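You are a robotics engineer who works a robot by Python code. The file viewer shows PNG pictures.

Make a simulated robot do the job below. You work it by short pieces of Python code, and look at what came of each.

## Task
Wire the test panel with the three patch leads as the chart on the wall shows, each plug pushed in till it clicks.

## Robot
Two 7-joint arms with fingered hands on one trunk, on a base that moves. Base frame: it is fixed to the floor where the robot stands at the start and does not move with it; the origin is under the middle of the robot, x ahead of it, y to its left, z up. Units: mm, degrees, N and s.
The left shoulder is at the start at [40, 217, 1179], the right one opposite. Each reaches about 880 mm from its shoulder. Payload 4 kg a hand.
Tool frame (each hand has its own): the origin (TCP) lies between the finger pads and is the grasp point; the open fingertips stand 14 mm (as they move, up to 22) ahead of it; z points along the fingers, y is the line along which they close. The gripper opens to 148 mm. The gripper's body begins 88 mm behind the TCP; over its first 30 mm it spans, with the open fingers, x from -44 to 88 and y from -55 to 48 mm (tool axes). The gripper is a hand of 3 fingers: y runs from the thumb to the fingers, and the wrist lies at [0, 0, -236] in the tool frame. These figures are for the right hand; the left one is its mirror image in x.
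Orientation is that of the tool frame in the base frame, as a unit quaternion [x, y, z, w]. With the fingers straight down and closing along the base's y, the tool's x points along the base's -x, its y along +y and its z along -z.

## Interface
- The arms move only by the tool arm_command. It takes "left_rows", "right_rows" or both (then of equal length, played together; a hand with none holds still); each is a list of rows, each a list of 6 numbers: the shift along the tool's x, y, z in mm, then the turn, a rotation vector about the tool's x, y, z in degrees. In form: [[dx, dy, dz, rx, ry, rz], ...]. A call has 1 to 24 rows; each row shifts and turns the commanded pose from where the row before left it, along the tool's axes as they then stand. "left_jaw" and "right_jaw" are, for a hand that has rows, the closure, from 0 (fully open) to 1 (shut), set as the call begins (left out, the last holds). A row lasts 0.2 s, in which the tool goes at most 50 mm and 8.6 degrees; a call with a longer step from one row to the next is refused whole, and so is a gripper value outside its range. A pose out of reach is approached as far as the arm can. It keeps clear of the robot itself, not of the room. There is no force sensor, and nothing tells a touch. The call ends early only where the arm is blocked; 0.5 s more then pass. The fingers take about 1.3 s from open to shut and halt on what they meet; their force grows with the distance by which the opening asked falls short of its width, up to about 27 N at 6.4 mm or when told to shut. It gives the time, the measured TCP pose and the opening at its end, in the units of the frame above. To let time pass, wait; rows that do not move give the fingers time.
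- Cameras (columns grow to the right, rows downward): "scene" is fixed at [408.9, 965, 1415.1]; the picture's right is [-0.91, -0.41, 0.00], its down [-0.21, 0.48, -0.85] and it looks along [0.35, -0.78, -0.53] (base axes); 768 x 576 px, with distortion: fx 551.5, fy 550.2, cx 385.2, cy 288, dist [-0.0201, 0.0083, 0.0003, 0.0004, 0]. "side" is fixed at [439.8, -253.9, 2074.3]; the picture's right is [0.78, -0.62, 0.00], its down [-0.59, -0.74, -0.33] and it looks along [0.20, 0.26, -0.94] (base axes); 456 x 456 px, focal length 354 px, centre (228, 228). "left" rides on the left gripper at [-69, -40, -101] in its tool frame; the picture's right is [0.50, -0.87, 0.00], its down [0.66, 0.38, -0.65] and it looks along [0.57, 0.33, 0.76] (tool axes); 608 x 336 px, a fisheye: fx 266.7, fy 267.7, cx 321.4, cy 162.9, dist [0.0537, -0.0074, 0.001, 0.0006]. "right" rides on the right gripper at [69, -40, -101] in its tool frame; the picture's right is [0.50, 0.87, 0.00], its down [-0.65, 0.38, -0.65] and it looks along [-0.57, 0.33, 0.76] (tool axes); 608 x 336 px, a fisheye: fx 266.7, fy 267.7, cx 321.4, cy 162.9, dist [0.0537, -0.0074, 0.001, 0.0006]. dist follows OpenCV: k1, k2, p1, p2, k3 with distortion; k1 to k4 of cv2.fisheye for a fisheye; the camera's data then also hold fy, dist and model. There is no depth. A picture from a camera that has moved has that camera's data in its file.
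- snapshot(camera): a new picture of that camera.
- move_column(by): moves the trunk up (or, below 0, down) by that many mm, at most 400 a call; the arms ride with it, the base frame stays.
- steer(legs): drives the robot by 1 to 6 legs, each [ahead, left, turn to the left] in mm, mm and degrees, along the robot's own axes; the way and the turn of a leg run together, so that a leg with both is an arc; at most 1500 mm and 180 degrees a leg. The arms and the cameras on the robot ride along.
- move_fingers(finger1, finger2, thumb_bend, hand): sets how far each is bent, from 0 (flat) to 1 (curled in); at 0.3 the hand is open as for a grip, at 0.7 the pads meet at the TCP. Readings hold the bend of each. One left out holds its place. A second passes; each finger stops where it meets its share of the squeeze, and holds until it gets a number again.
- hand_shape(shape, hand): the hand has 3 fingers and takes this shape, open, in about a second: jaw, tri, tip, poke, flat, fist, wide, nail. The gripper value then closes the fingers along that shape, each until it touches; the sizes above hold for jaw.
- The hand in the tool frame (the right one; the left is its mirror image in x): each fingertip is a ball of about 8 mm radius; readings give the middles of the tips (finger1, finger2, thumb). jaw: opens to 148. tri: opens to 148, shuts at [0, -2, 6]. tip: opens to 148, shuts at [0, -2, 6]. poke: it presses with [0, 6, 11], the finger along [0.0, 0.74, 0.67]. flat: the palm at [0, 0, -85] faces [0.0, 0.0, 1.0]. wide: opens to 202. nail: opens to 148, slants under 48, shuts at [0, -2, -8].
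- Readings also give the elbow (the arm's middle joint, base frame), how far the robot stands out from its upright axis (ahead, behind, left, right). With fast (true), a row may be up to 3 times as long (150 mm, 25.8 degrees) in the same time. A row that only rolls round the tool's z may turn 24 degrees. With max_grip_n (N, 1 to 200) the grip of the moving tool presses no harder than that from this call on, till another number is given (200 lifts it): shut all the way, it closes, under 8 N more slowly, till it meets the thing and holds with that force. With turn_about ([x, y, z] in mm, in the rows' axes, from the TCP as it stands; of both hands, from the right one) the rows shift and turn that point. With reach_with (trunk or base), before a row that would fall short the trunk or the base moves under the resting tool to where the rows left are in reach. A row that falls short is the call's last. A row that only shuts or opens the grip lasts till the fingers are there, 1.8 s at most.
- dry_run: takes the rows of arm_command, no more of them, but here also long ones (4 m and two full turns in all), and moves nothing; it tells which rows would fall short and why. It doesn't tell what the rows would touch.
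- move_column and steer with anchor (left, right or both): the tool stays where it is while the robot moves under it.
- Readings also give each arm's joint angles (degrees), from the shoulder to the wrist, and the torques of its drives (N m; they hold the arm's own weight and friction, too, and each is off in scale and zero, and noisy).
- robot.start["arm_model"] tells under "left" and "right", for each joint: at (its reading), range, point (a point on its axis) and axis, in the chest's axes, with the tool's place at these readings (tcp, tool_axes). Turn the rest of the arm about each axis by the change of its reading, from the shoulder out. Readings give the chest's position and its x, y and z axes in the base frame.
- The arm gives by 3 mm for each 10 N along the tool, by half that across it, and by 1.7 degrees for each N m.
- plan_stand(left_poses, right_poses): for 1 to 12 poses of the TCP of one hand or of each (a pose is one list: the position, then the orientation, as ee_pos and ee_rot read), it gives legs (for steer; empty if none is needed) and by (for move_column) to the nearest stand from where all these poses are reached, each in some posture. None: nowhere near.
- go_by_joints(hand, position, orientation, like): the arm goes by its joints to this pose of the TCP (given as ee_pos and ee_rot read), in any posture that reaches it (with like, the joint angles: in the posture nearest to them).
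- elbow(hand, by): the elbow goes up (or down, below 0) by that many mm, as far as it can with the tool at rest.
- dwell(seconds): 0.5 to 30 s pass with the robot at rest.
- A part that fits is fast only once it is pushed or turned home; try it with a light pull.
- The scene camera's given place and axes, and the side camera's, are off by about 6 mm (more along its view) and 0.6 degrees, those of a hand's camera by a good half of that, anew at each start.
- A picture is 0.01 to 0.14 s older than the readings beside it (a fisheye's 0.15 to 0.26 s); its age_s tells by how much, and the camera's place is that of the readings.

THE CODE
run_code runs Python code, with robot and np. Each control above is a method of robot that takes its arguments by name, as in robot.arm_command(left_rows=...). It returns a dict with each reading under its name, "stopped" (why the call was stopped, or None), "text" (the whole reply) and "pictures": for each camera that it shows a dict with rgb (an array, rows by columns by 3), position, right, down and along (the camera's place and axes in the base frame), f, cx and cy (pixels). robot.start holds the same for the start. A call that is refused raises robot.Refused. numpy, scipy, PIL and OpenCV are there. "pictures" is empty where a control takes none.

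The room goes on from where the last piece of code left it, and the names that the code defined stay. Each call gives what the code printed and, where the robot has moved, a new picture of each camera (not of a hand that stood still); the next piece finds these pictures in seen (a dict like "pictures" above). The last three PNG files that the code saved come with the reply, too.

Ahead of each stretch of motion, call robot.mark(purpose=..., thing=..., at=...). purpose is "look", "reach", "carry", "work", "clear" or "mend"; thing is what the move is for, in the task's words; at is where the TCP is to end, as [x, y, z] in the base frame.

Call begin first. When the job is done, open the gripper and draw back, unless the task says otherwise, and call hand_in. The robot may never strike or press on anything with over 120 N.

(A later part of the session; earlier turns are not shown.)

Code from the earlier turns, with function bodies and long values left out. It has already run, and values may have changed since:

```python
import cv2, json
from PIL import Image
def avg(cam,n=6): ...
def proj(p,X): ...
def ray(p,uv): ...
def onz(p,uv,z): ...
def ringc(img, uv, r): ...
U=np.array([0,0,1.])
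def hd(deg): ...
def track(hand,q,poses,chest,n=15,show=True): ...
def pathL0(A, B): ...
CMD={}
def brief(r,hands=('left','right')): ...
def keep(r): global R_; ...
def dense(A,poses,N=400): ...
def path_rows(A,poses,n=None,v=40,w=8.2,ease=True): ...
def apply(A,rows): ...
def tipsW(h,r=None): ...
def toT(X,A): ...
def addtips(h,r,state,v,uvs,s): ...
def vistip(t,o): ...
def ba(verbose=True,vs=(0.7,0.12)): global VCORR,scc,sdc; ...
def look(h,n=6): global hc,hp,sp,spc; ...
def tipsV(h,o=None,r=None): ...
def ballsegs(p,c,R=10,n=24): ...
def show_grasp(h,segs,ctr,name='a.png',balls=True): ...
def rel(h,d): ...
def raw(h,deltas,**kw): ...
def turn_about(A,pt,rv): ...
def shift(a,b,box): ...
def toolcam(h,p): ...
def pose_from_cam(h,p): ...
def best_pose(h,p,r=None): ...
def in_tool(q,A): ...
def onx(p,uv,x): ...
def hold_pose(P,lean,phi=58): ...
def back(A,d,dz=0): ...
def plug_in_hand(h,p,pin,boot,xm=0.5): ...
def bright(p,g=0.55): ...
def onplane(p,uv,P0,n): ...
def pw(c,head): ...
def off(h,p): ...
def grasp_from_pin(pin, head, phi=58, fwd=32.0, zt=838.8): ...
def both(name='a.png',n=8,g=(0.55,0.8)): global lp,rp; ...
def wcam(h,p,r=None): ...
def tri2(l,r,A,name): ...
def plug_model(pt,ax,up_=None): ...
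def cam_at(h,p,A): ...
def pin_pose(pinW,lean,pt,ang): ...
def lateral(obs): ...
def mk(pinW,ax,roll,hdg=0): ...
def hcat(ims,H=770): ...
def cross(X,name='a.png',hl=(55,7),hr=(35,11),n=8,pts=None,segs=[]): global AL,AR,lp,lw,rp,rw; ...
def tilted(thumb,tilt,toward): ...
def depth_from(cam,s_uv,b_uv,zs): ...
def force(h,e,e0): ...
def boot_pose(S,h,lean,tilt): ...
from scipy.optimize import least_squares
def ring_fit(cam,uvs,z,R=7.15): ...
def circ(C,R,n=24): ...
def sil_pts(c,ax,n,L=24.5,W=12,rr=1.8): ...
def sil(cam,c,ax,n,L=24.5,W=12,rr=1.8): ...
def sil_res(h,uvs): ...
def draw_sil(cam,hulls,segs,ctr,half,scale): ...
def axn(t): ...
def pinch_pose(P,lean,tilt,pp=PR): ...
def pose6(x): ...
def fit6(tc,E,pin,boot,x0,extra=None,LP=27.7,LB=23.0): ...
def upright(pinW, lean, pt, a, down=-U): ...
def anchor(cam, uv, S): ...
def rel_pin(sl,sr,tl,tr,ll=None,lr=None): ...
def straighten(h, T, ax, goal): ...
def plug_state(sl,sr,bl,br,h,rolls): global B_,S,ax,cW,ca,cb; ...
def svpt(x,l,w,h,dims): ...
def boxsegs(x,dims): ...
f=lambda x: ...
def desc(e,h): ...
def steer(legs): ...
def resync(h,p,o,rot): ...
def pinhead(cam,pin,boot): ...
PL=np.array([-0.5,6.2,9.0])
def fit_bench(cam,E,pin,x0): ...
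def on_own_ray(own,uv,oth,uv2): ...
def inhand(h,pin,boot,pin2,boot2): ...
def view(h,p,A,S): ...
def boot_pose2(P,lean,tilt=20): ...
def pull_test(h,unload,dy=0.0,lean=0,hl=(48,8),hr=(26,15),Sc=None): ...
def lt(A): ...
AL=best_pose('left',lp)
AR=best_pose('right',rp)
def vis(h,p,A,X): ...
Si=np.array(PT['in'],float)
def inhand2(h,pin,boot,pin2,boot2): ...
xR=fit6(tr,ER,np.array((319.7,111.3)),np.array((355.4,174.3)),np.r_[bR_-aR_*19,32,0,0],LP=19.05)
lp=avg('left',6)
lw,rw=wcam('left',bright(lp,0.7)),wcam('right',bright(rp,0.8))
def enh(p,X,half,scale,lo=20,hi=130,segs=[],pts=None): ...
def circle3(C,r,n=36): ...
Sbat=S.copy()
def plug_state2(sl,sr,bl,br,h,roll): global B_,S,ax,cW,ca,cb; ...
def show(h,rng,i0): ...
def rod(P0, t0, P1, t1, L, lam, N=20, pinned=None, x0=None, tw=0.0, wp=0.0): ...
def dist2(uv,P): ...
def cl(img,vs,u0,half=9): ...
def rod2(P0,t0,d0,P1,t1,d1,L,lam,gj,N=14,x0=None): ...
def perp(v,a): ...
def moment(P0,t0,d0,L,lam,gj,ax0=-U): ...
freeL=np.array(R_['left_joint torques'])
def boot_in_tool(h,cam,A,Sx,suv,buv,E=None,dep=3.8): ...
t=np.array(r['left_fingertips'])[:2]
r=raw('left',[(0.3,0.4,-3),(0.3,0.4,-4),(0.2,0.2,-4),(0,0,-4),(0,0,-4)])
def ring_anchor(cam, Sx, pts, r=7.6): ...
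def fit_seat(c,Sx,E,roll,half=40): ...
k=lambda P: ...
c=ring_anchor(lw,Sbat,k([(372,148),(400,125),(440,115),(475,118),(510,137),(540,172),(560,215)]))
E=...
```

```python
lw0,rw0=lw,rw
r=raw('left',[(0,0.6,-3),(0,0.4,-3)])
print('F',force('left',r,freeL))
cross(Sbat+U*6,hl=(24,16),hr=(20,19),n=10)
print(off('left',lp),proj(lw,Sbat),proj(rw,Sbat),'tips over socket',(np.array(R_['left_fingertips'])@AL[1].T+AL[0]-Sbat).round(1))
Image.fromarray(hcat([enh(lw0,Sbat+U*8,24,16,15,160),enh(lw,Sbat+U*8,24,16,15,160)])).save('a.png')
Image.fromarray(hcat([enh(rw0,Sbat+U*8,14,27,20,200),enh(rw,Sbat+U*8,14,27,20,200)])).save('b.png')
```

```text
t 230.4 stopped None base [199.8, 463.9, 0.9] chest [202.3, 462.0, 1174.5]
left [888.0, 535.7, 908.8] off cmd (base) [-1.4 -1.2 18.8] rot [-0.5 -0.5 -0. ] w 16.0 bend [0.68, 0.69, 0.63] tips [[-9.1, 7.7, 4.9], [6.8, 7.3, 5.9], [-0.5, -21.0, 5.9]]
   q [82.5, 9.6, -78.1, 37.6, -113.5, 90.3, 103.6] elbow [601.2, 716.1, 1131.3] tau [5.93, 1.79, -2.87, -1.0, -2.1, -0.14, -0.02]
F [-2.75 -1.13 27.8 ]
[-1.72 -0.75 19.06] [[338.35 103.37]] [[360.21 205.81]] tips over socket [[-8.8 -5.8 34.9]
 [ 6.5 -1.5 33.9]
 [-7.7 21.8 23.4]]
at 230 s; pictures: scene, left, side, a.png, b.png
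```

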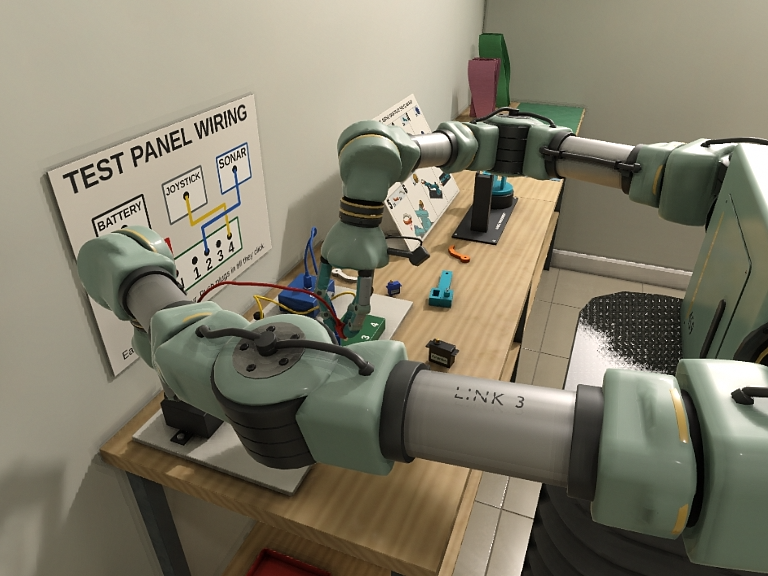

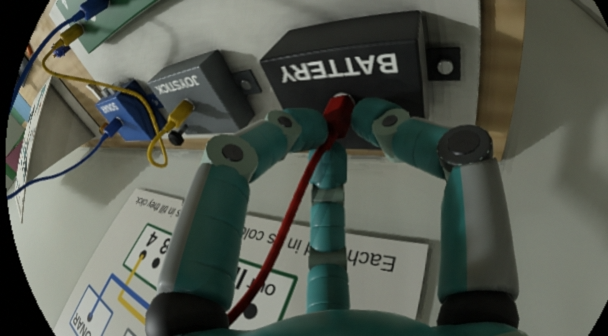

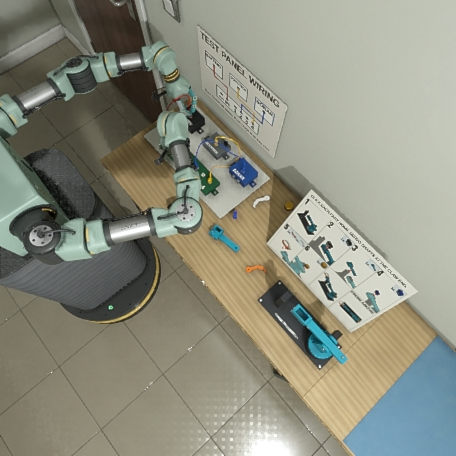

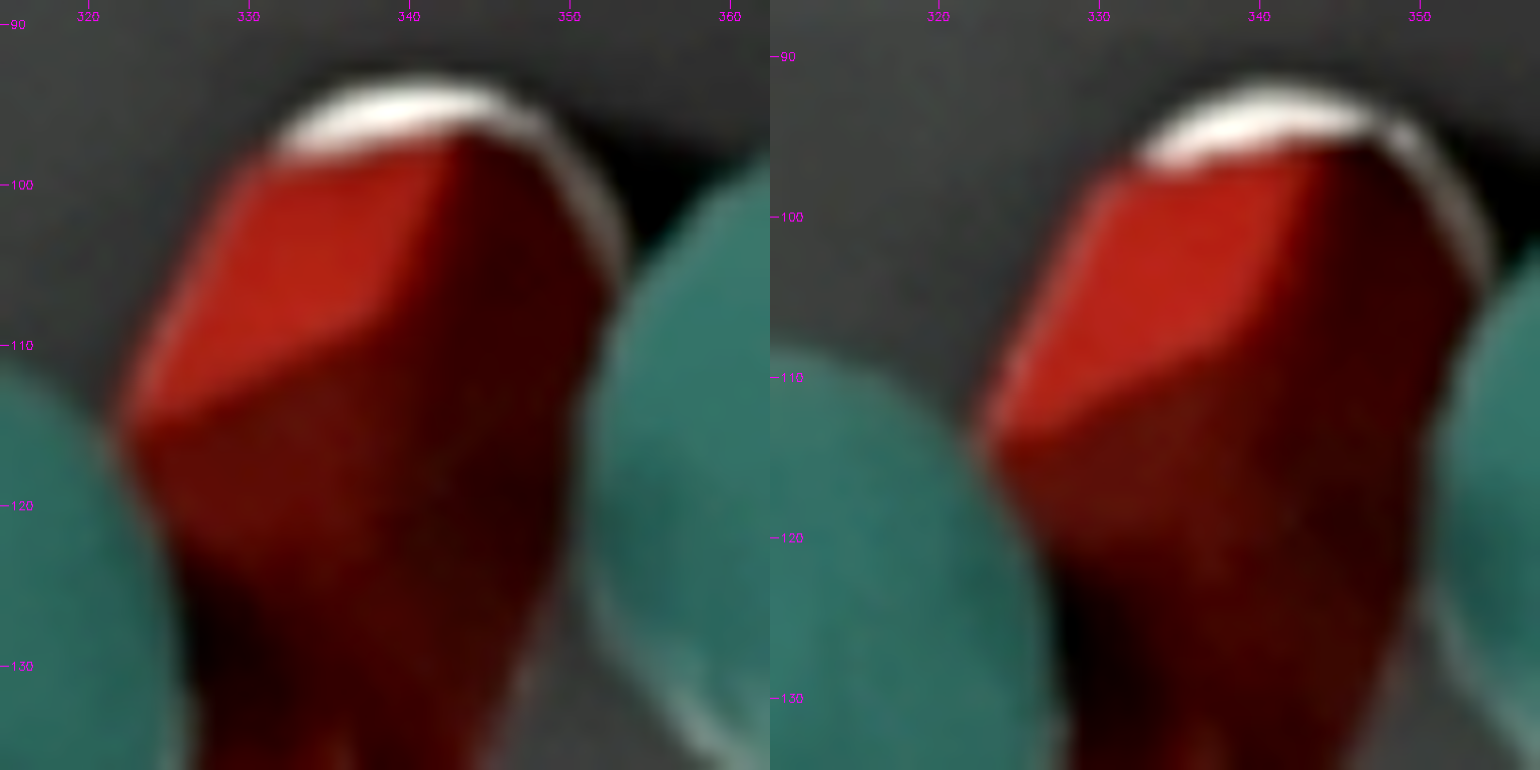

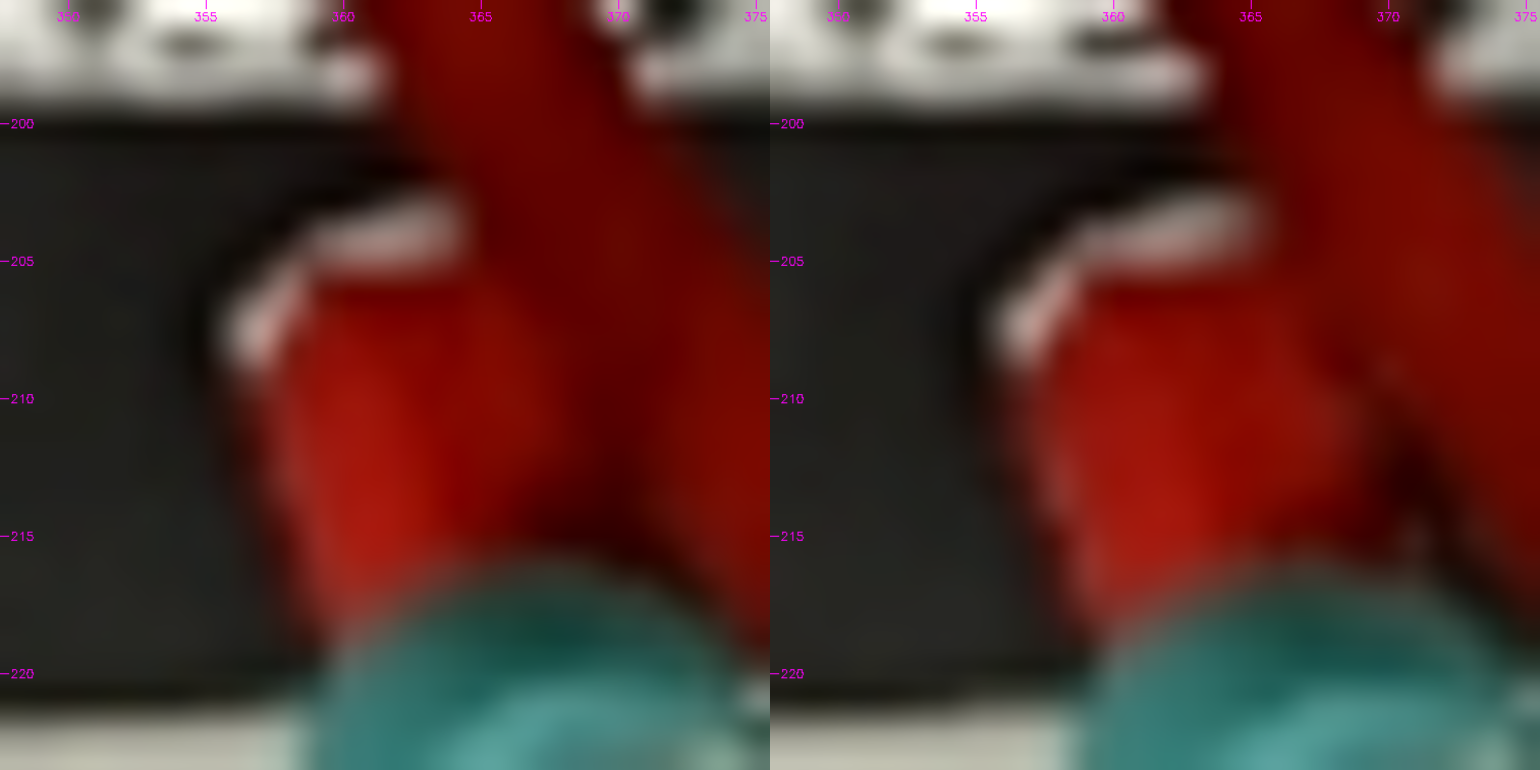

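```python
robot.mark(purpose='work',thing='red lead plug in BATTERY, light pull',at=(AL[0]+[0,1,-10]).round().tolist())
h='left'
raw(h,[(0,0,8),(0,0,7.8)])
d=hd(106)*0.4
r=raw(h,[(0,0,0),d+(0,0,-6),d+(0,0,-7)],left_jaw=0.83); fr=r['left_joint torques']
cross(Sbat+U*6,hl=(24,16),hr=(20,19),n=10)
print(off('left',lp),'tips over socket',(np.array(R_['left_fingertips'])@AL[1].T+AL[0]-Sbat).round(1))
Image.fromarray(hcat([enh(lw,Sbat+U*18,44,9,15,160),enh(rw,Sbat+U*18,24,16,20,200)])).save('a.png')
```

```text
t 231.4 stopped None base [199.8, 463.8, 0.9] chest [204.6, 460.8, 1174.7]
left [886.9, 534.3, 911.4] off cmd (base) [-2.5 -2.6  5.6] rot [ 0.1 -0.1  0. ] w 14.2 bend [0.69, 0.68, 0.63] tips [[-8.3, 5.8, 6.6], [9.6, 5.3, 6.8], [-0.5, -21.0, 5.9]]
   q [83.0, 10.1, -78.6, 39.3, -113.9, 91.1, 104.9] elbow [600.4, 716.6, 1137.0] tau [21.97, 1.84, 3.01, 0.44, -0.66, -0.34, 0.04]
t 232.8 stopped None base [199.8, 463.9, 0.9] chest [206.5, 464.0, 1173.4]
left [889.1, 539.0, 896.9] off cmd (base) [-0.1  1.3  4.1] rot [ 0.3 -0.   0.1] w 24.8 bend [0.63, 0.63, 0.64] tips [[-17.8, 10.5, 5.1], [19.9, 11.4, 6.6], [-0.5, -19.6, 6.2]]
   q [81.7, 9.9, -78.7, 38.6, -114.0, 89.7, 104.7] elbow [598.7, 720.3, 1131.4] tau [22.52, 0.52, 4.08, 1.44, 0.03, 0.02, 0.05]
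[-0.48  1.52  3.94] tips over socket [[-15.3  -7.8  23.2]
 [ 21.3   1.4  22.2]
 [ -6.4  23.7  11.6]]
at 233 s; pictures: scene, left, side, a.png
```

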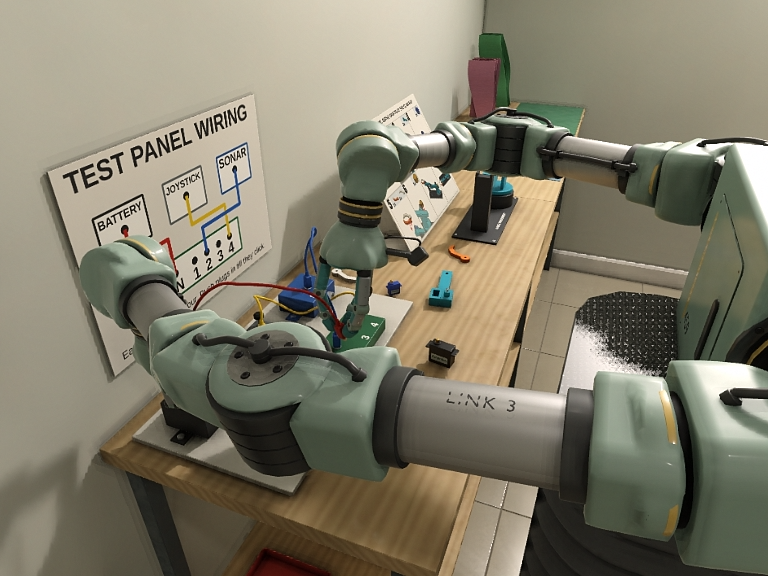

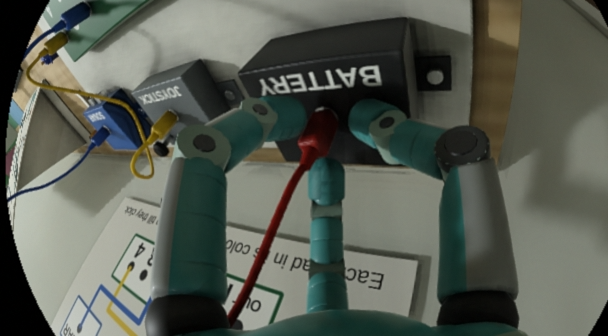

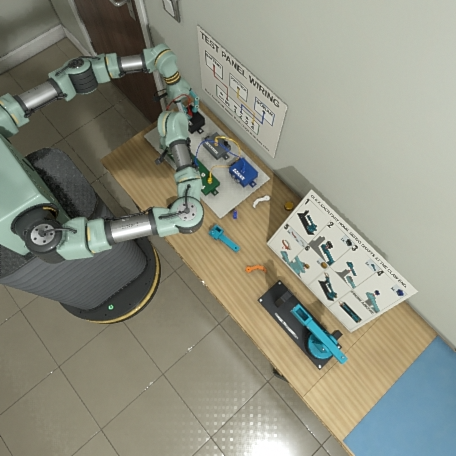

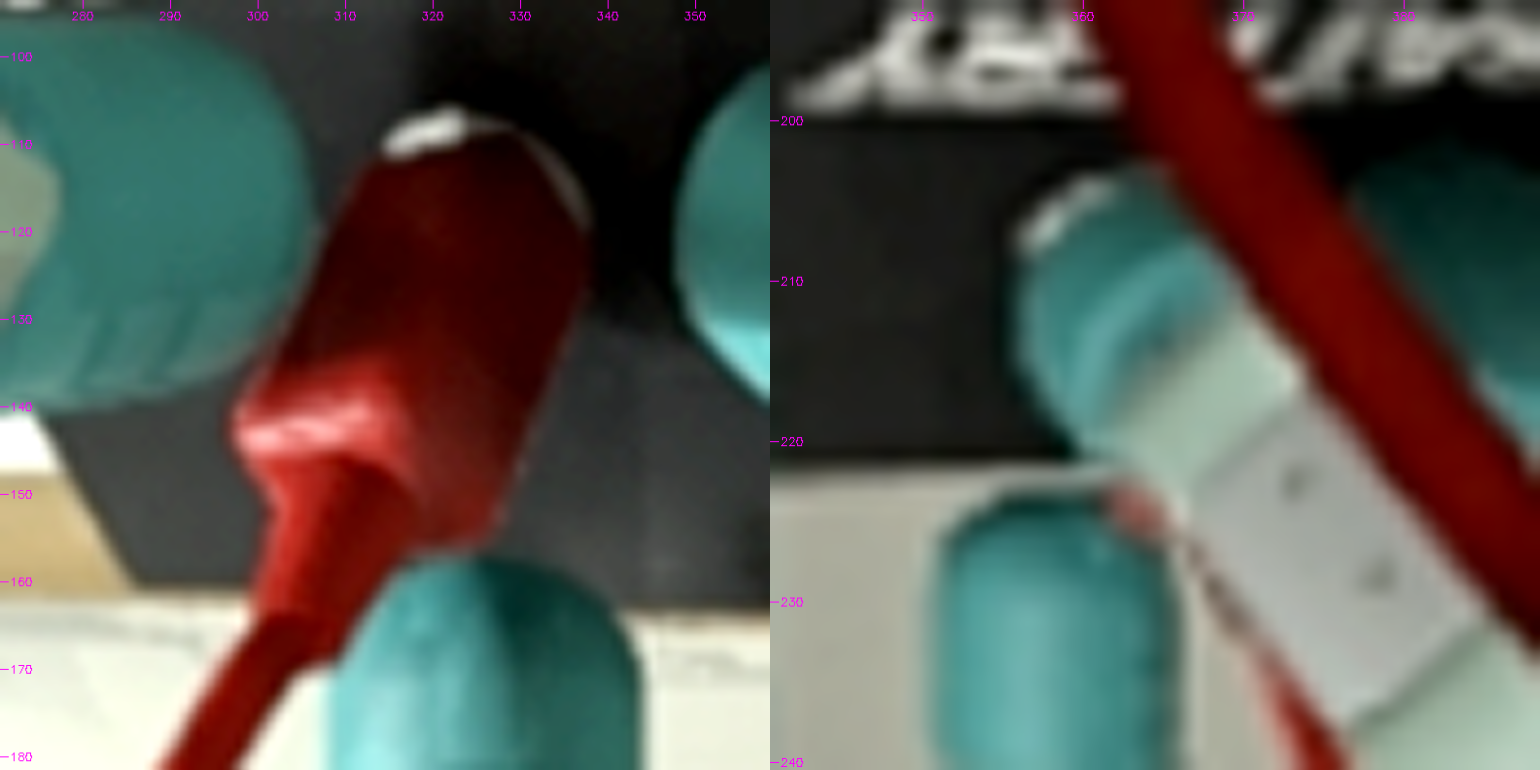

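```python
k=lambda P:np.array(P)/8.75+[270.5,93.5]
c=ring_anchor(lw,Sbat,k([(385,143),(410,121),(450,109),(490,117),(530,140),(565,175),(590,220)]))
E=k([(375,168),(400,160),(440,150),(480,135),(510,138),(545,178),(590,245),(585,290),(545,400),(505,515),(485,545),(440,550),(232,425),(238,400),(320,245),(350,195)])
Image.fromarray(fit_seat(c,Sbat,E,103)).save('b.png')
r=keep(robot.move_fingers(finger1=0.70,finger2=0.70,hand='left')); brief(r,['left']); print('F',force('left',r,fr))
cross(Sbat+U*6,n=8); lw0=lw; A0=AL
r=raw('left',[(0,0,3.5),(0,0,3.5)]); print('F',force('left',r,fr))
cross(Sbat+U*6,n=8); print(AL[0]-A0[0],off('left',lp))
Image.fromarray(hcat([enh(lw0,Sbat+U*18,44,9,15,160),enh(lw,Sbat+U*18,44,9,15,160)])).save('a.png')
```

```text
ring px [324.9 117.4] rms 0.43
boot offset [ 2.1 -0.1] gap -0.2 roll 106 rms 0.72
t 233.9 stopped None base [199.8, 463.8, 0.9] chest [205.4, 462.9, 1174.8]
left [887.3, 537.4, 897.5] off cmd (base) [-1.9 -0.3  4.7] rot [0.2 0.1 0. ] w 14.3 bend [0.65, 0.68, 0.64] tips [[-13.7, 5.2, 9.9], [10.1, 5.2, 8.2], [-0.8, -20.8, 6.1]]
   q [81.8, 9.9, -78.6, 38.6, -113.9, 89.8, 104.5] elbow [598.0, 719.4, 1129.1] tau [21.03, 1.82, 2.98, 0.62, -0.5, 0.33, 0.05]
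F [ 1.23 -2.49  1.95]
t 234.7 stopped None base [199.8, 463.9, 0.9] chest [207.9, 463.6, 1174.5]
left [889.1, 538.5, 899.2] off cmd (base) [-0.1  0.8 -0.6] rot [0.3 0.1 0.1] w 14.4 bend [0.64, 0.68, 0.64] tips [[-15.7, 3.7, 10.0], [8.3, 3.9, 7.2], [-0.8, -20.8, 6.1]]
   q [82.1, 9.8, -78.8, 38.6, -114.0, 90.2, 104.7] elbow [598.7, 718.2, 1130.4] tau [26.73, 1.33, 4.82, 1.45, 0.07, 0.12, 0.04]
F [ 1.11 -2.15 -6.37]
[ 1.55 -0.29  1.7 ] [ 0.39 -0.17 -0.73]
at 235 s; pictures: scene, left, side, b.png, a.png
```

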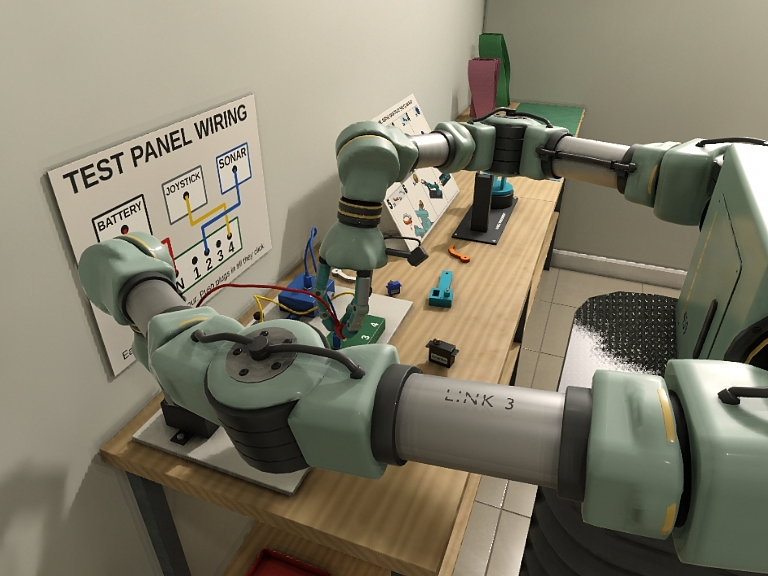

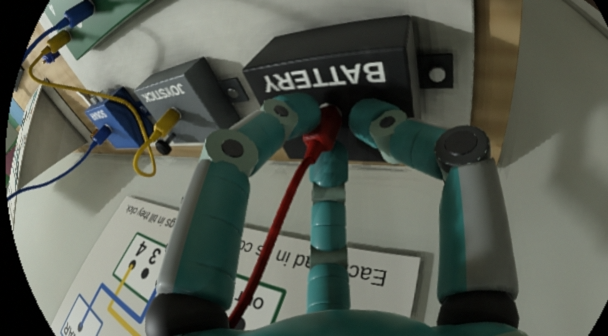

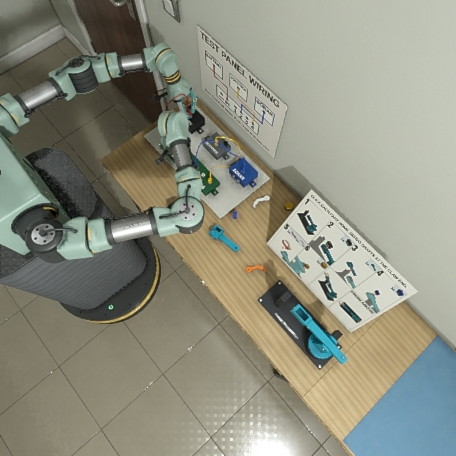

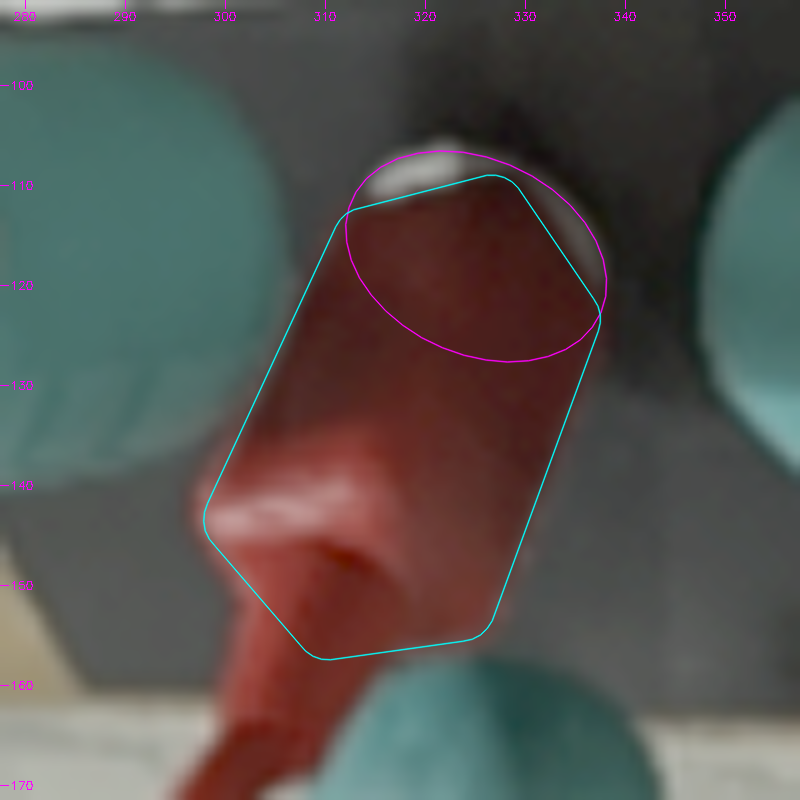

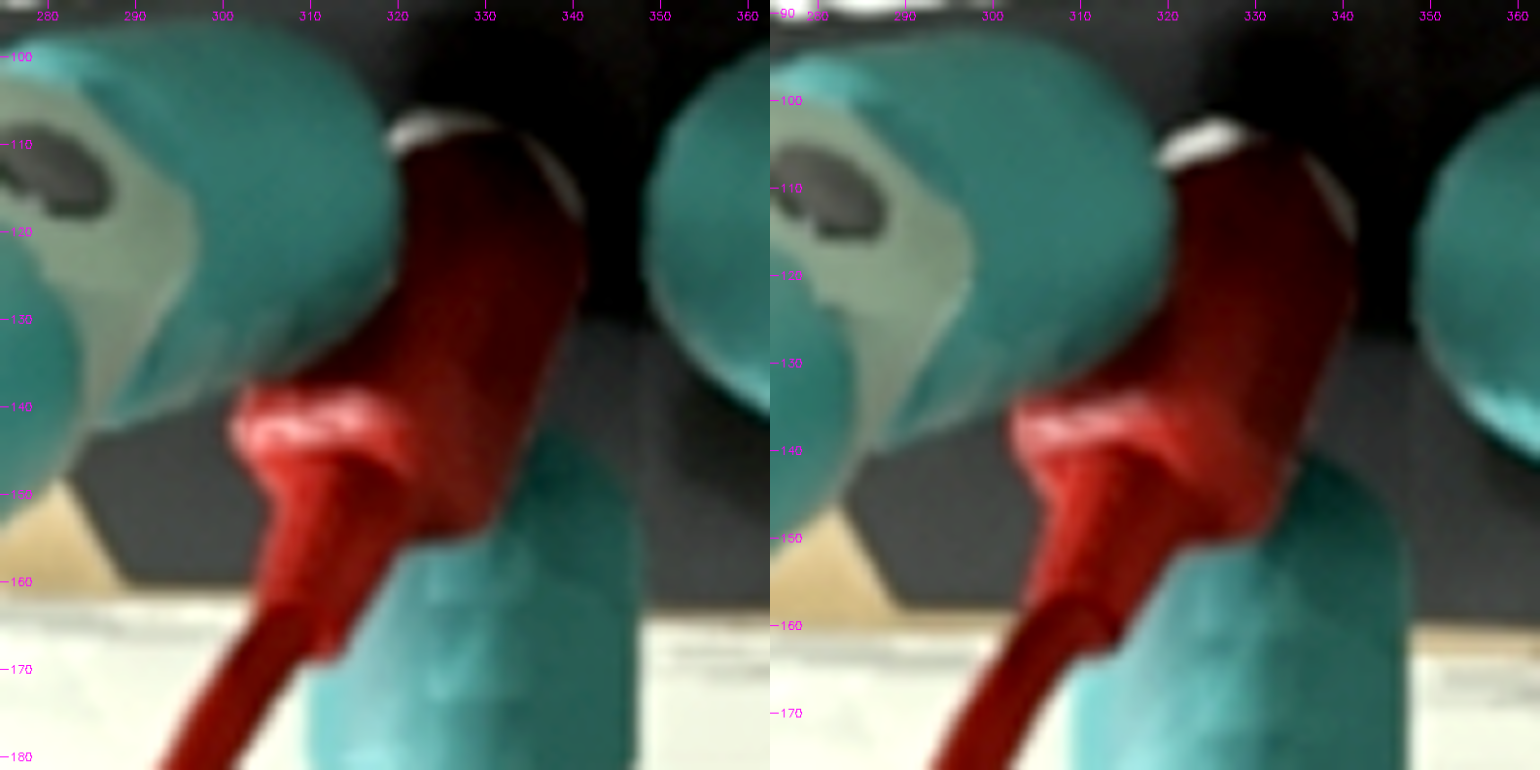

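```python
robot.mark(purpose='reach',thing='red lead plug (for IN), firmer pinch',at=AR[0].round().tolist())
r=keep(robot.move_fingers(finger1=0.72,finger2=0.72,hand='right')); brief(r,['right'])
rp=avg('right',10); rw=wcam('right',bright(rp,0.75)); AR=best_pose('right',rp)
tr=toolcam('right',rp); tr['rgb']=rw['rgb']
c,a,n=pose6(xR)
Image.fromarray(hcat([draw_sil(tr,[sil(tr,c,a,n,24.3,12.1)],[(c-a*23,c+a*19.05)],c,48,8),enh(tr,c,48,8,10,150)])).save('a.png')
```

```text
t 235.7 stopped None base [199.8, 463.9, 0.9] chest [207.9, 463.7, 1174.6]
right [725.5, 394.4, 953.5] off cmd (base) [-1.2  1.   2.3] rot [-0.  -0.4  0.5] w 0.9 bend [0.68, 0.66, 0.69] tips [[11.2, 4.3, 6.3], [-13.5, 4.4, 8.2], [-0.1, -6.2, 5.6]]
   q [85.0, 30.6, -80.4, 98.0, -121.4, 99.5, 137.5] elbow [575.1, 93.0, 1153.4] tau [19.09, 0.07, 7.38, 0.97, 0.18, -0.13, -0.07]
at 236 s; pictures: scene, right, side, a.png
```

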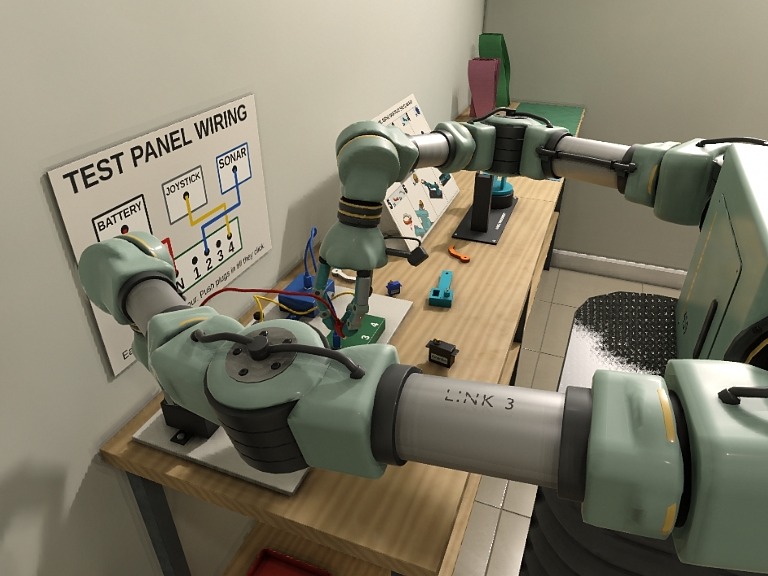

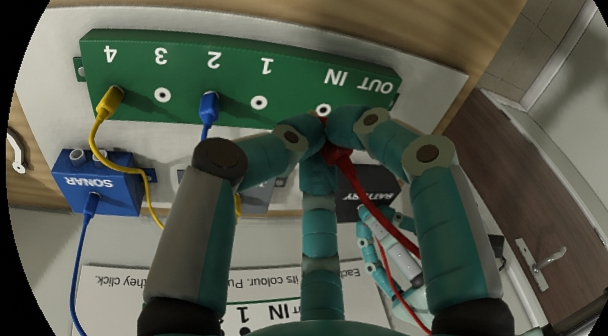

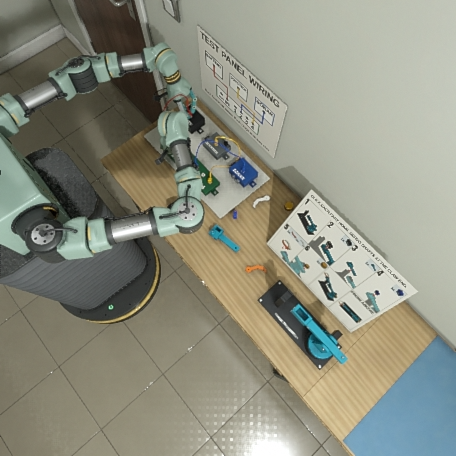

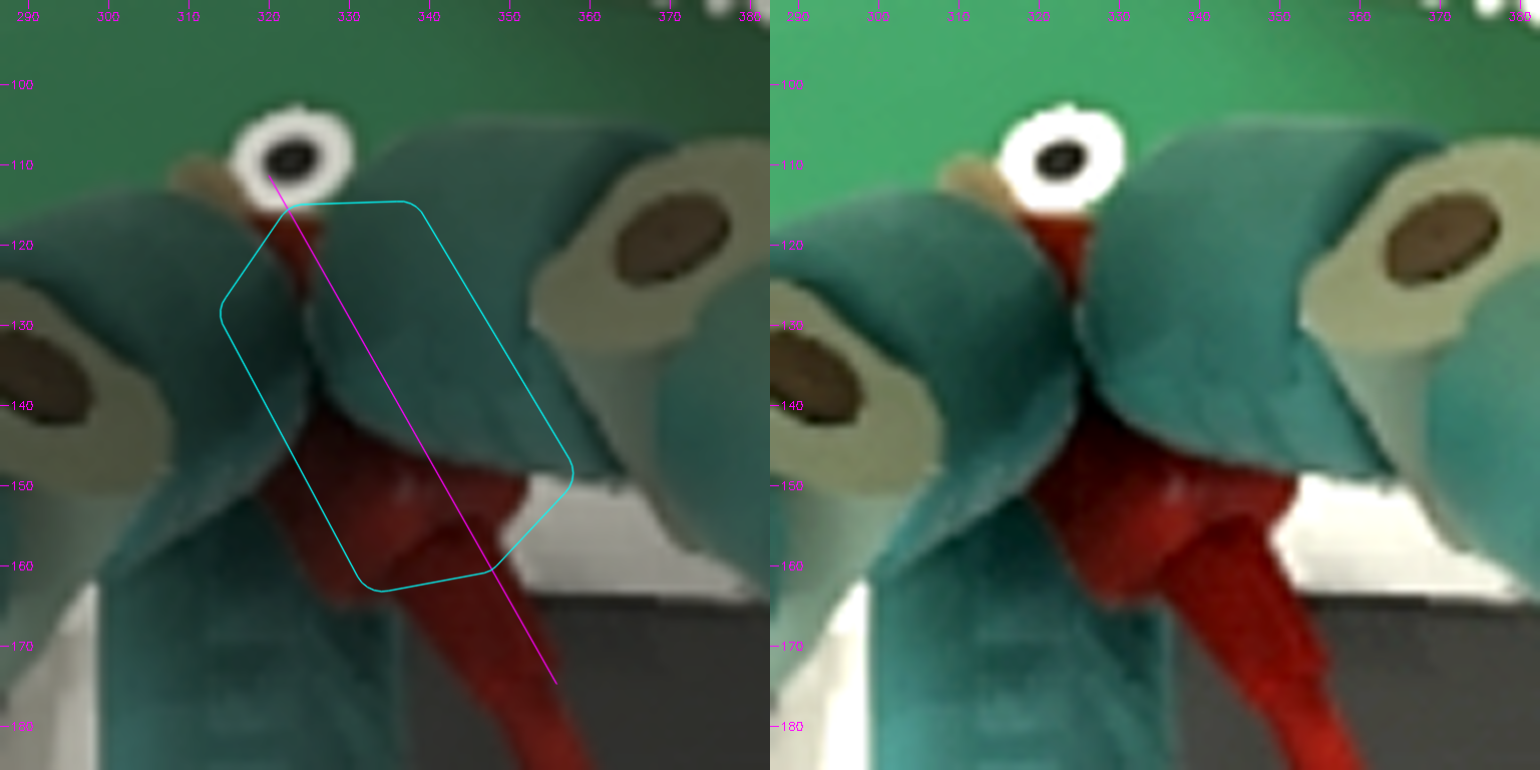

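```python
ER=(np.array([(1030,497),(1060,545),(1095,598),(1120,606),(1155,602),(1298,482),(1290,505),(1030,216),(1060,217),(1090,218)])-[770,0])/8.02+[286.5,89.5]
mid=np.array(R_['right_fingertips'])[:2].mean(0)
xR=fit6(tr,ER,np.array((313.1,114.2)),np.array((352.5,175.3)),xR+[-1.5,-2.5,-1,0,0,0],extra=lambda c,a,n:np.array([(mid-c)@np.cross(a,n)*0.7]),LP=19.05)
c,aR,n=pose6(xR); ballR=c+aR*19.05; tipR=ballR+3.25*aR
for nm,t in zip(('f1','f2','th'),R_['right_fingertips']): d=np.array(t)-c; print('  ',nm,'s %.1f n %.1f side %.1f'%(d@aR,d@n,d@np.cross(aR,n)))
Image.fromarray(draw_sil(tr,[sil(tr,c,aR,n,24.3,12.1)],[(c-aR*23,c+aR*19.05)],c,48,8)).save('a.png')
uvIN=ringc(rw['rgb'],(323,109),11)[0]; Si2=onz(rw,uvIN,852.3); print(uvIN,Si2,Si)
oR=np.array([-1.0,1.0,2.6])
R1=upright(Si2+U*13-oR,-118,tipR,aR); print(lt(R1),R1[0],R1[1][:,0])
PK=pinch_pose([708,575,948],82,22,PL)
print(view('left',lp,PK,Si2))
A=CMD['left']; d=hd(106)
Lw=[(A[0]+[0,0,-2],A[1]),(A[0]+d*22+U*10,A[1]),(A[0]+d*52+U*35+[-15,0,0],A[1]),pinch_pose([790,592,948],94,22,PL),PK]
Rw=[(R1[0]+[-8,-6,28],R1[1]),R1]
ch=np.array(R_['chest position'])
track('left',np.array(R_['left_joint angles']),Lw,ch); track('right',np.array(R_['right_joint angles']),Rw+[boot_pose2(Si2+U*38,-118,21)],ch)
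```

```text
fit [-0.6  4.  11.3 34.9  2.9 -6.7] rms 0.23 pin [ 0.4 -6.9 26.9] axis [ 0.05 -0.57  0.82]
   f1 s -3.6 n 1.2 side 12.2
   f2 s -3.4 n 2.9 side -12.5
   th s 1.2 n 11.5 side 1.8
[322.91 109.41] [768.65 434.92 852.3 ] [769.55 437.17 851.89]
lean -120 tilt 35 [763.92 425.97 891.91] [-0.86  0.5  -0.05]
px [[290.0, 147.0], [274.0, 177.0]] dist 316 elev 35 head -63
left [889. 538. 898.] q [  81.   10.  -79.   38. -114.   90.  104.] err 0.0 worst 0.0 elbow [ 605.  717. 1127.] wrist [ 866.  619. 1118.]
left [883. 559. 910.] q [  82.   15.  -79.   44. -114.   91.  106.] err 0.0 worst 0.0 elbow [ 601.  746. 1132.] wrist [ 860.  640. 1130.]
left [860. 588. 935.] q [  83.   23.  -79.   58. -114.   93.  111.] err 0.0 worst 0.0 elbow [ 589.  797. 1140.] wrist [ 837.  669. 1155.]
left [790. 601. 954.] q [  83.   33.  -78.   78. -112.   97.  108.] err 0.0 worst 0.1 elbow [ 563.  858. 1143.] wrist [ 784.  689. 1173.]
left [710. 584. 954.] q [  82.   38.  -78.   96. -111.   97.  109.] err 0.0 worst 0.0 elbow [ 545.  885. 1138.] wrist [ 722.  671. 1173.]
right [756. 420. 920.] q [  67.   33.  -68.  105. -136.   81.  163.] err 0.1 worst 0.1 elbow [ 542.   71. 1061.] wrist [ 680.  308. 1113.]
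right [764. 426. 892.] q [  64.   32.  -69.  101. -137.   77.  162.] err 0.0 worst 0.0 elbow [ 541.   80. 1046.] wrist [ 688.  314. 1085.]
right [766. 429. 895.] q [  75.   25.  -77.   91. -131.   89.  155.] err 0.1 worst 0.1 elbow [ 576.  120. 1093.] wrist [ 726.  355. 1115.]
at 236 s; pictures: a.png
```

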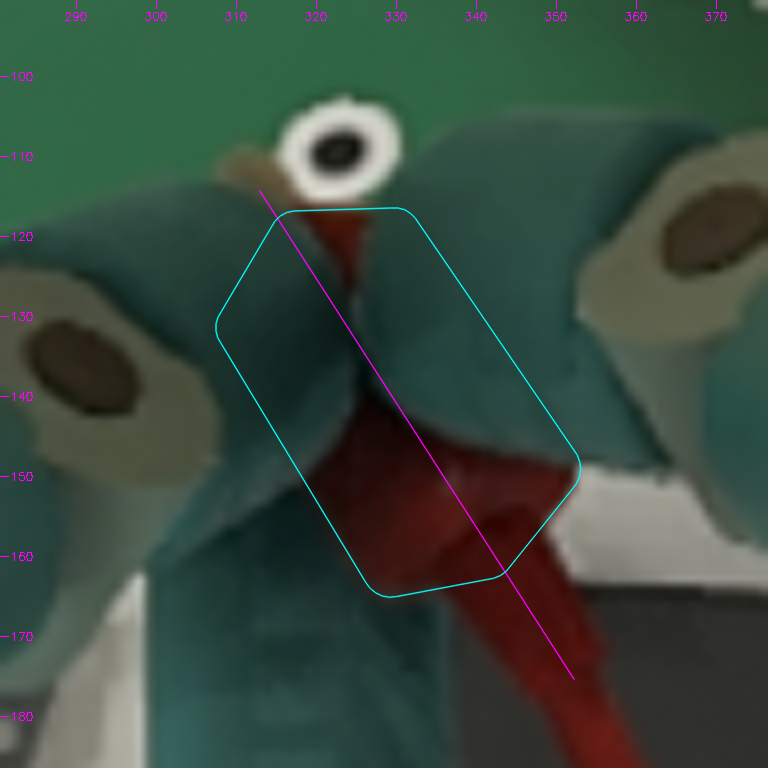

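```python
PK=pinch_pose([722,572,945],76,22,PL)
print(view('left',lp,PK,Si2))
A=CMD['left']; d=hd(106)
robot.mark(purpose='clear',thing='red lead plug in BATTERY',at=PK[0].round().tolist())
rows=[[0]*6]+[np.r_[A[1].T@v,0,0,0].round(3).tolist() for v in(d*6+U*6,d*14+U*10)]
Lw=[(A[0]+d*52+U*35+[-15,0,0],A[1]),pinch_pose([795,592,946],91,22,PL),PK]
A2=apply(A,rows)
rl=rows+[np.round(x,3).tolist() for x in path_rows(A2,Lw,10,30,8.2,True)]
rr=[np.round(x,3).tolist() for x in path_rows(CMD['right'],Rw,len(rl),30,8.2,True)]
print(len(rl),len(rr),robot.dry_run(left_rows=rl,right_rows=rr)['text'][:60])
robot.mark(purpose='carry',thing='red lead plug to IN',at=R1[0].round().tolist())
r=keep(robot.arm_command(left_rows=rl,right_rows=rr,left_jaw=0.6)); CMD['left']=apply(CMD['left'],rl); CMD['right']=apply(CMD['right'],rr); brief(r)
cross(Si2+U*12,hl=(26,15),hr=(40,9.6),n=10,pts=np.array([Si2]))
print(AR[0],off('right',rp),AR[0]+AR[1]@ballR-Si2,AR[1]@aR)
```

```text
px [[294.0, 148.0], [278.0, 178.0]] dist 308 elev 36 head -68
13 13 every row is in reach
left fingertips at the last pose, as n
t 239.8 stopped None base [199.8, 463.9, 0.9] chest [206.4, 463.9, 1175.1]
left [724.9, 580.1, 952.1] off cmd (base) [ 0.2 -0.6  1.1] rot [ 0.  -0.2 -0.4] w 58.8 bend [0.54, 0.54, 0.54] tips [[-32.9, 19.1, 5.3], [32.7, 19.4, 6.2], [0.0, -39.1, 5.6]]
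   q [83.7, 34.7, -79.8, 89.5, -108.9, 99.0, 98.4] elbow [547.9, 866.1, 1146.7] tau [20.2, 0.37, 7.18, 1.04, 0.13, 0.06, 0.05]
right [763.0, 428.3, 897.6] off cmd (base) [-0.9  2.3  5.7] rot [-0.2 -0.3  0.6] w 0.5 bend [0.68, 0.66, 0.69] tips [[11.2, 4.3, 6.3], [-13.5, 4.4, 8.2], [-0.1, -6.2, 5.6]]
   q [65.5, 32.8, -69.7, 103.2, -137.1, 77.7, 162.9] elbow [542.4, 80.1, 1051.1] tau [18.61, 2.21, 7.13, 2.64, 0.09, -0.34, -0.09]
[763.44 428.45 896.54] [-0.49  2.48  4.63] [ 0.59  1.44 18.28] [ 0.01 -0.   -1.  ]
at 240 s; pictures: scene, right, left, side, a.png
```

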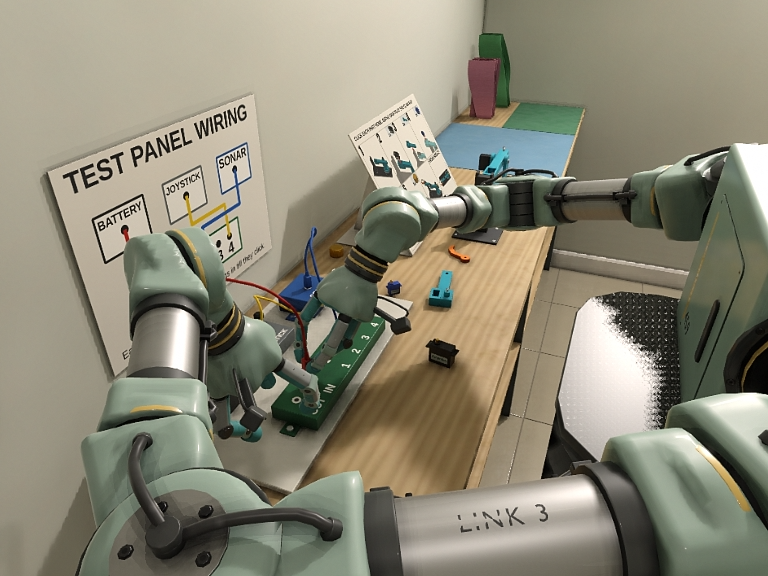

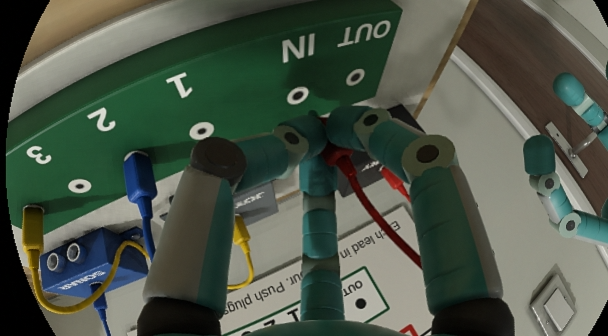

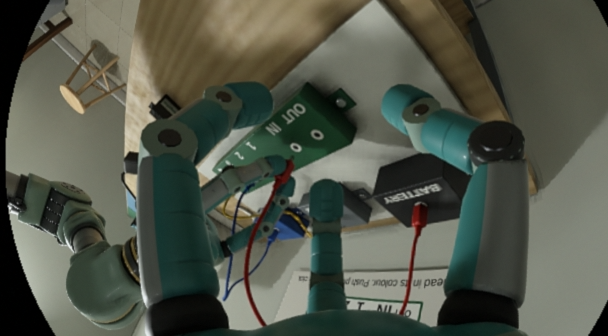

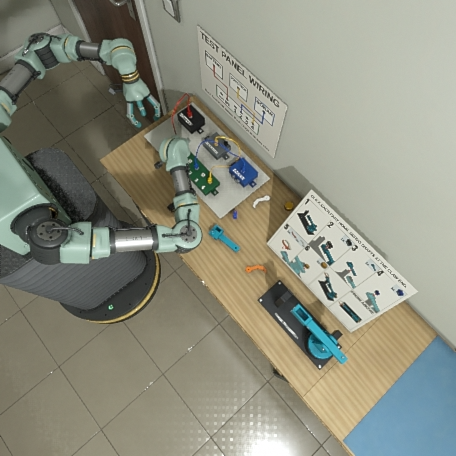

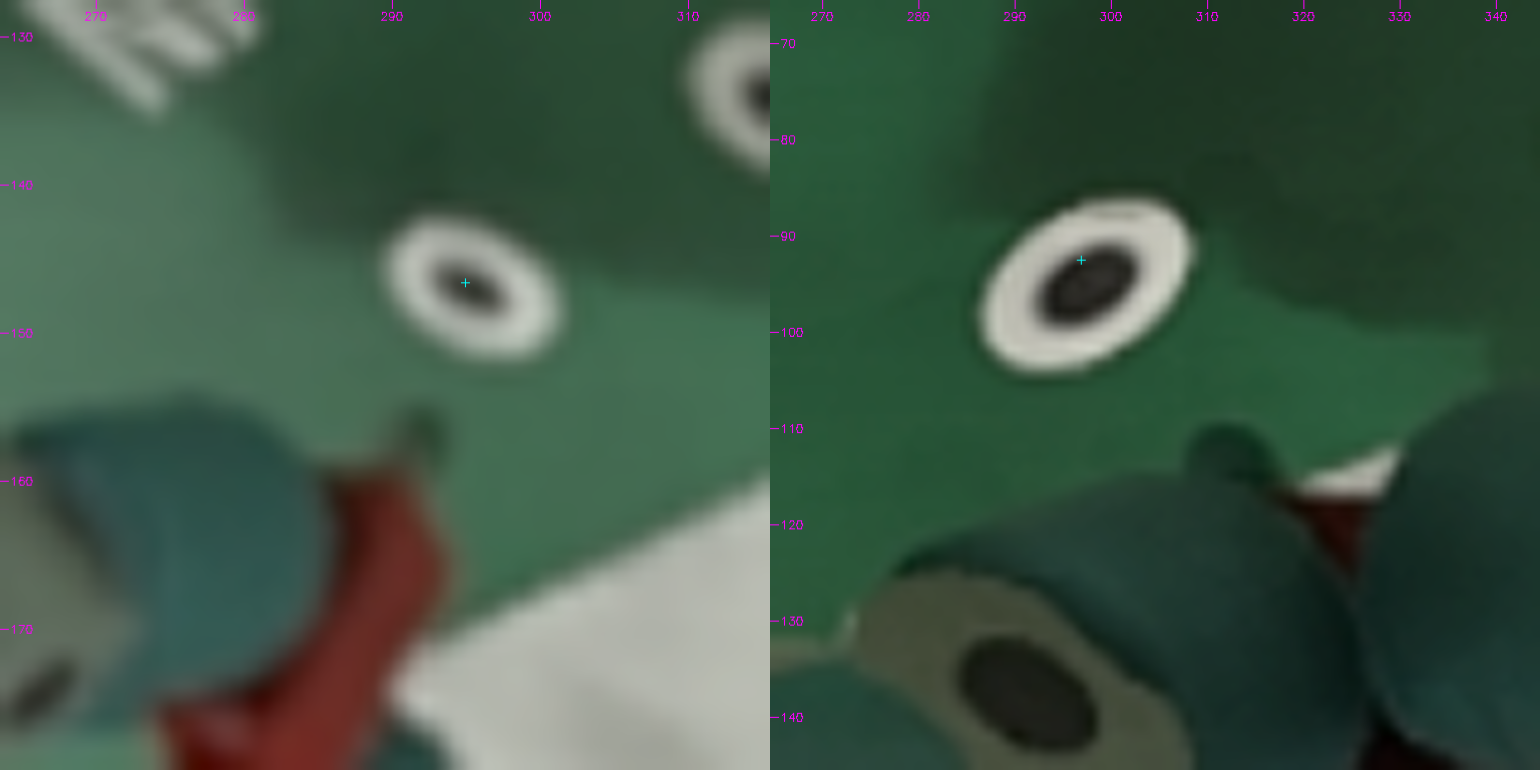

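```python
sl=ringc(lw['rgb'],(295,147),9)[0]; sr=ringc(rw['rgb'],(297,95),15)[0]; print(sl,sr)
S,T,_,ca,cb=rel_pin(sl,sr,(291.4,157.3),(312.2,114.1))
print('model ball - S (own cam anchored)',AR[0]+AR[1]@ballR+cb['position']-rw['position']-S)
segs=[(T,T+U*42),(S,S+U*8)]
Image.fromarray(hcat([enh(ca,T+U*14,30,13,20,200,segs=segs),enh(cb,T+U*14,56,7,10,150,segs=segs)])).save('a.png')
```

```text
[295.48 147.16] [297.3   95.14]
socket [769.8 435.  852.8] [[0.0, 0.4], [-0.0, -0.7]] tip-socket [ 0.64  1.83 16.06] [[0.0, 0.06], [-0.01, -0.13]]
model ball - S (own cam anchored) [-0.81  1.42 17.48]
at 240 s; pictures: a.png
```

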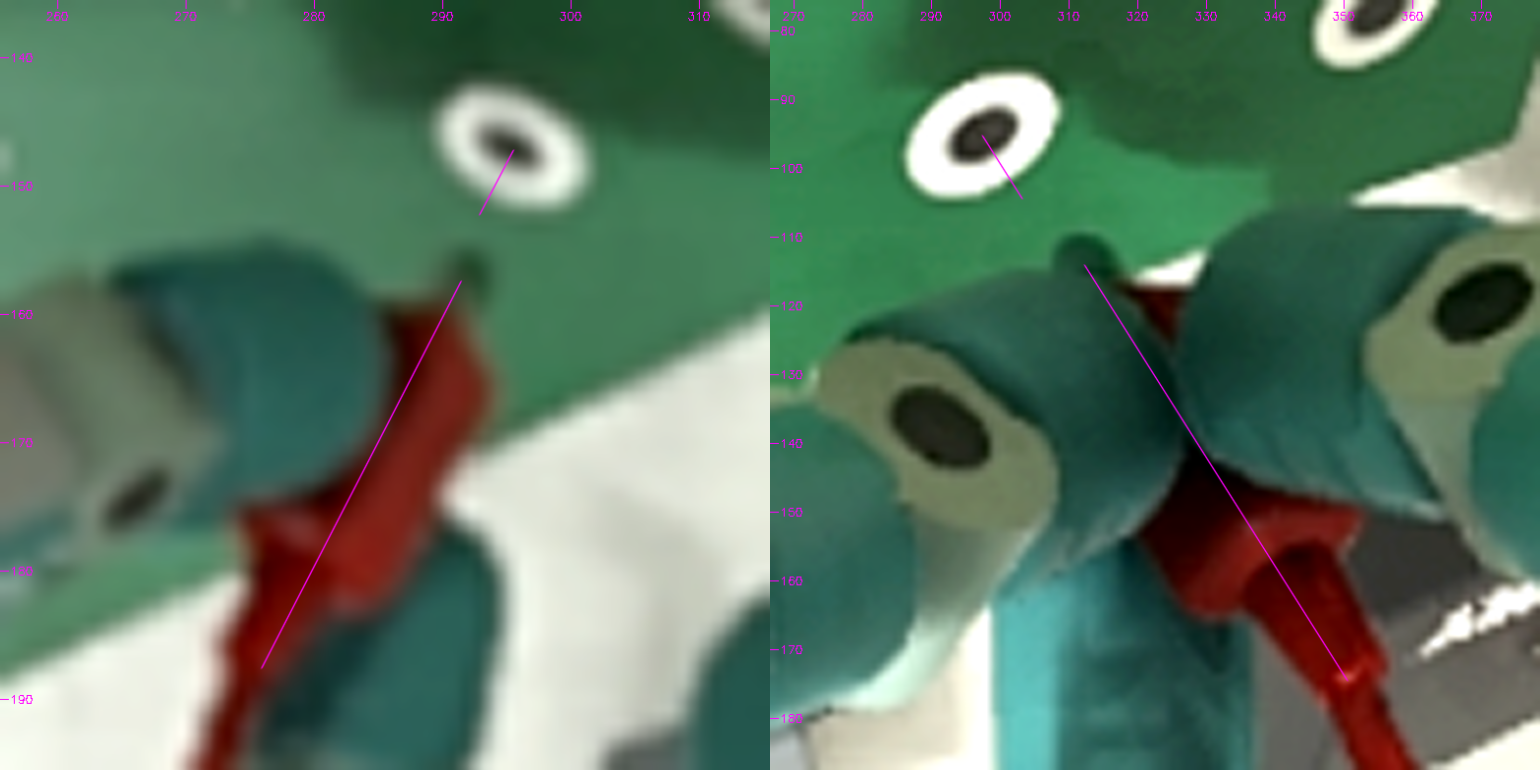

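```python
robot.mark(purpose='carry',thing='red lead plug to IN',at=(AR[0]+[-0.6,-1.8,-11]).round().tolist())
A_prev=AR; Sin=S.copy()
r=raw('right',[(-0.4,-1.3,-6),(-0.2,-0.6,-4.6)])
cross(S+U*6,hl=(24,16),hr=(20,19),n=12)
print(AR[0]-A_prev[0],off('right',rp),AR[0]+AR[1]@ballR-S,AR[1]@aR)
Image.fromarray(hcat([enh(lw,S+U*8,18,21,20,200),enh(rw,S+U*5,24,16,10,150)])).save('a.png')
```

```text
t 240.8 stopped None base [199.8, 463.9, 0.9] chest [205.7, 463.5, 1176.1]
right [762.1, 426.5, 886.2] off cmd (base) [-1.2  2.4  4.9] rot [-0.1 -0.5  0.7] w 0.5 bend [0.68, 0.66, 0.69] tips [[11.2, 4.3, 6.3], [-13.5, 4.4, 8.2], [-0.1, -6.2, 5.6]]
   q [65.0, 33.3, -70.9, 102.8, -136.8, 75.6, 163.4] elbow [540.2, 74.8, 1051.4] tau [17.6, 1.92, 7.51, 2.1, 0.11, -0.48, -0.08]
[ -1.17  -1.57 -10.87] [-1.06  2.81  4.35] [-1.66 -0.19  6.91] [ 0.01 -0.   -1.  ]
at 241 s; pictures: scene, right, side, a.png
```

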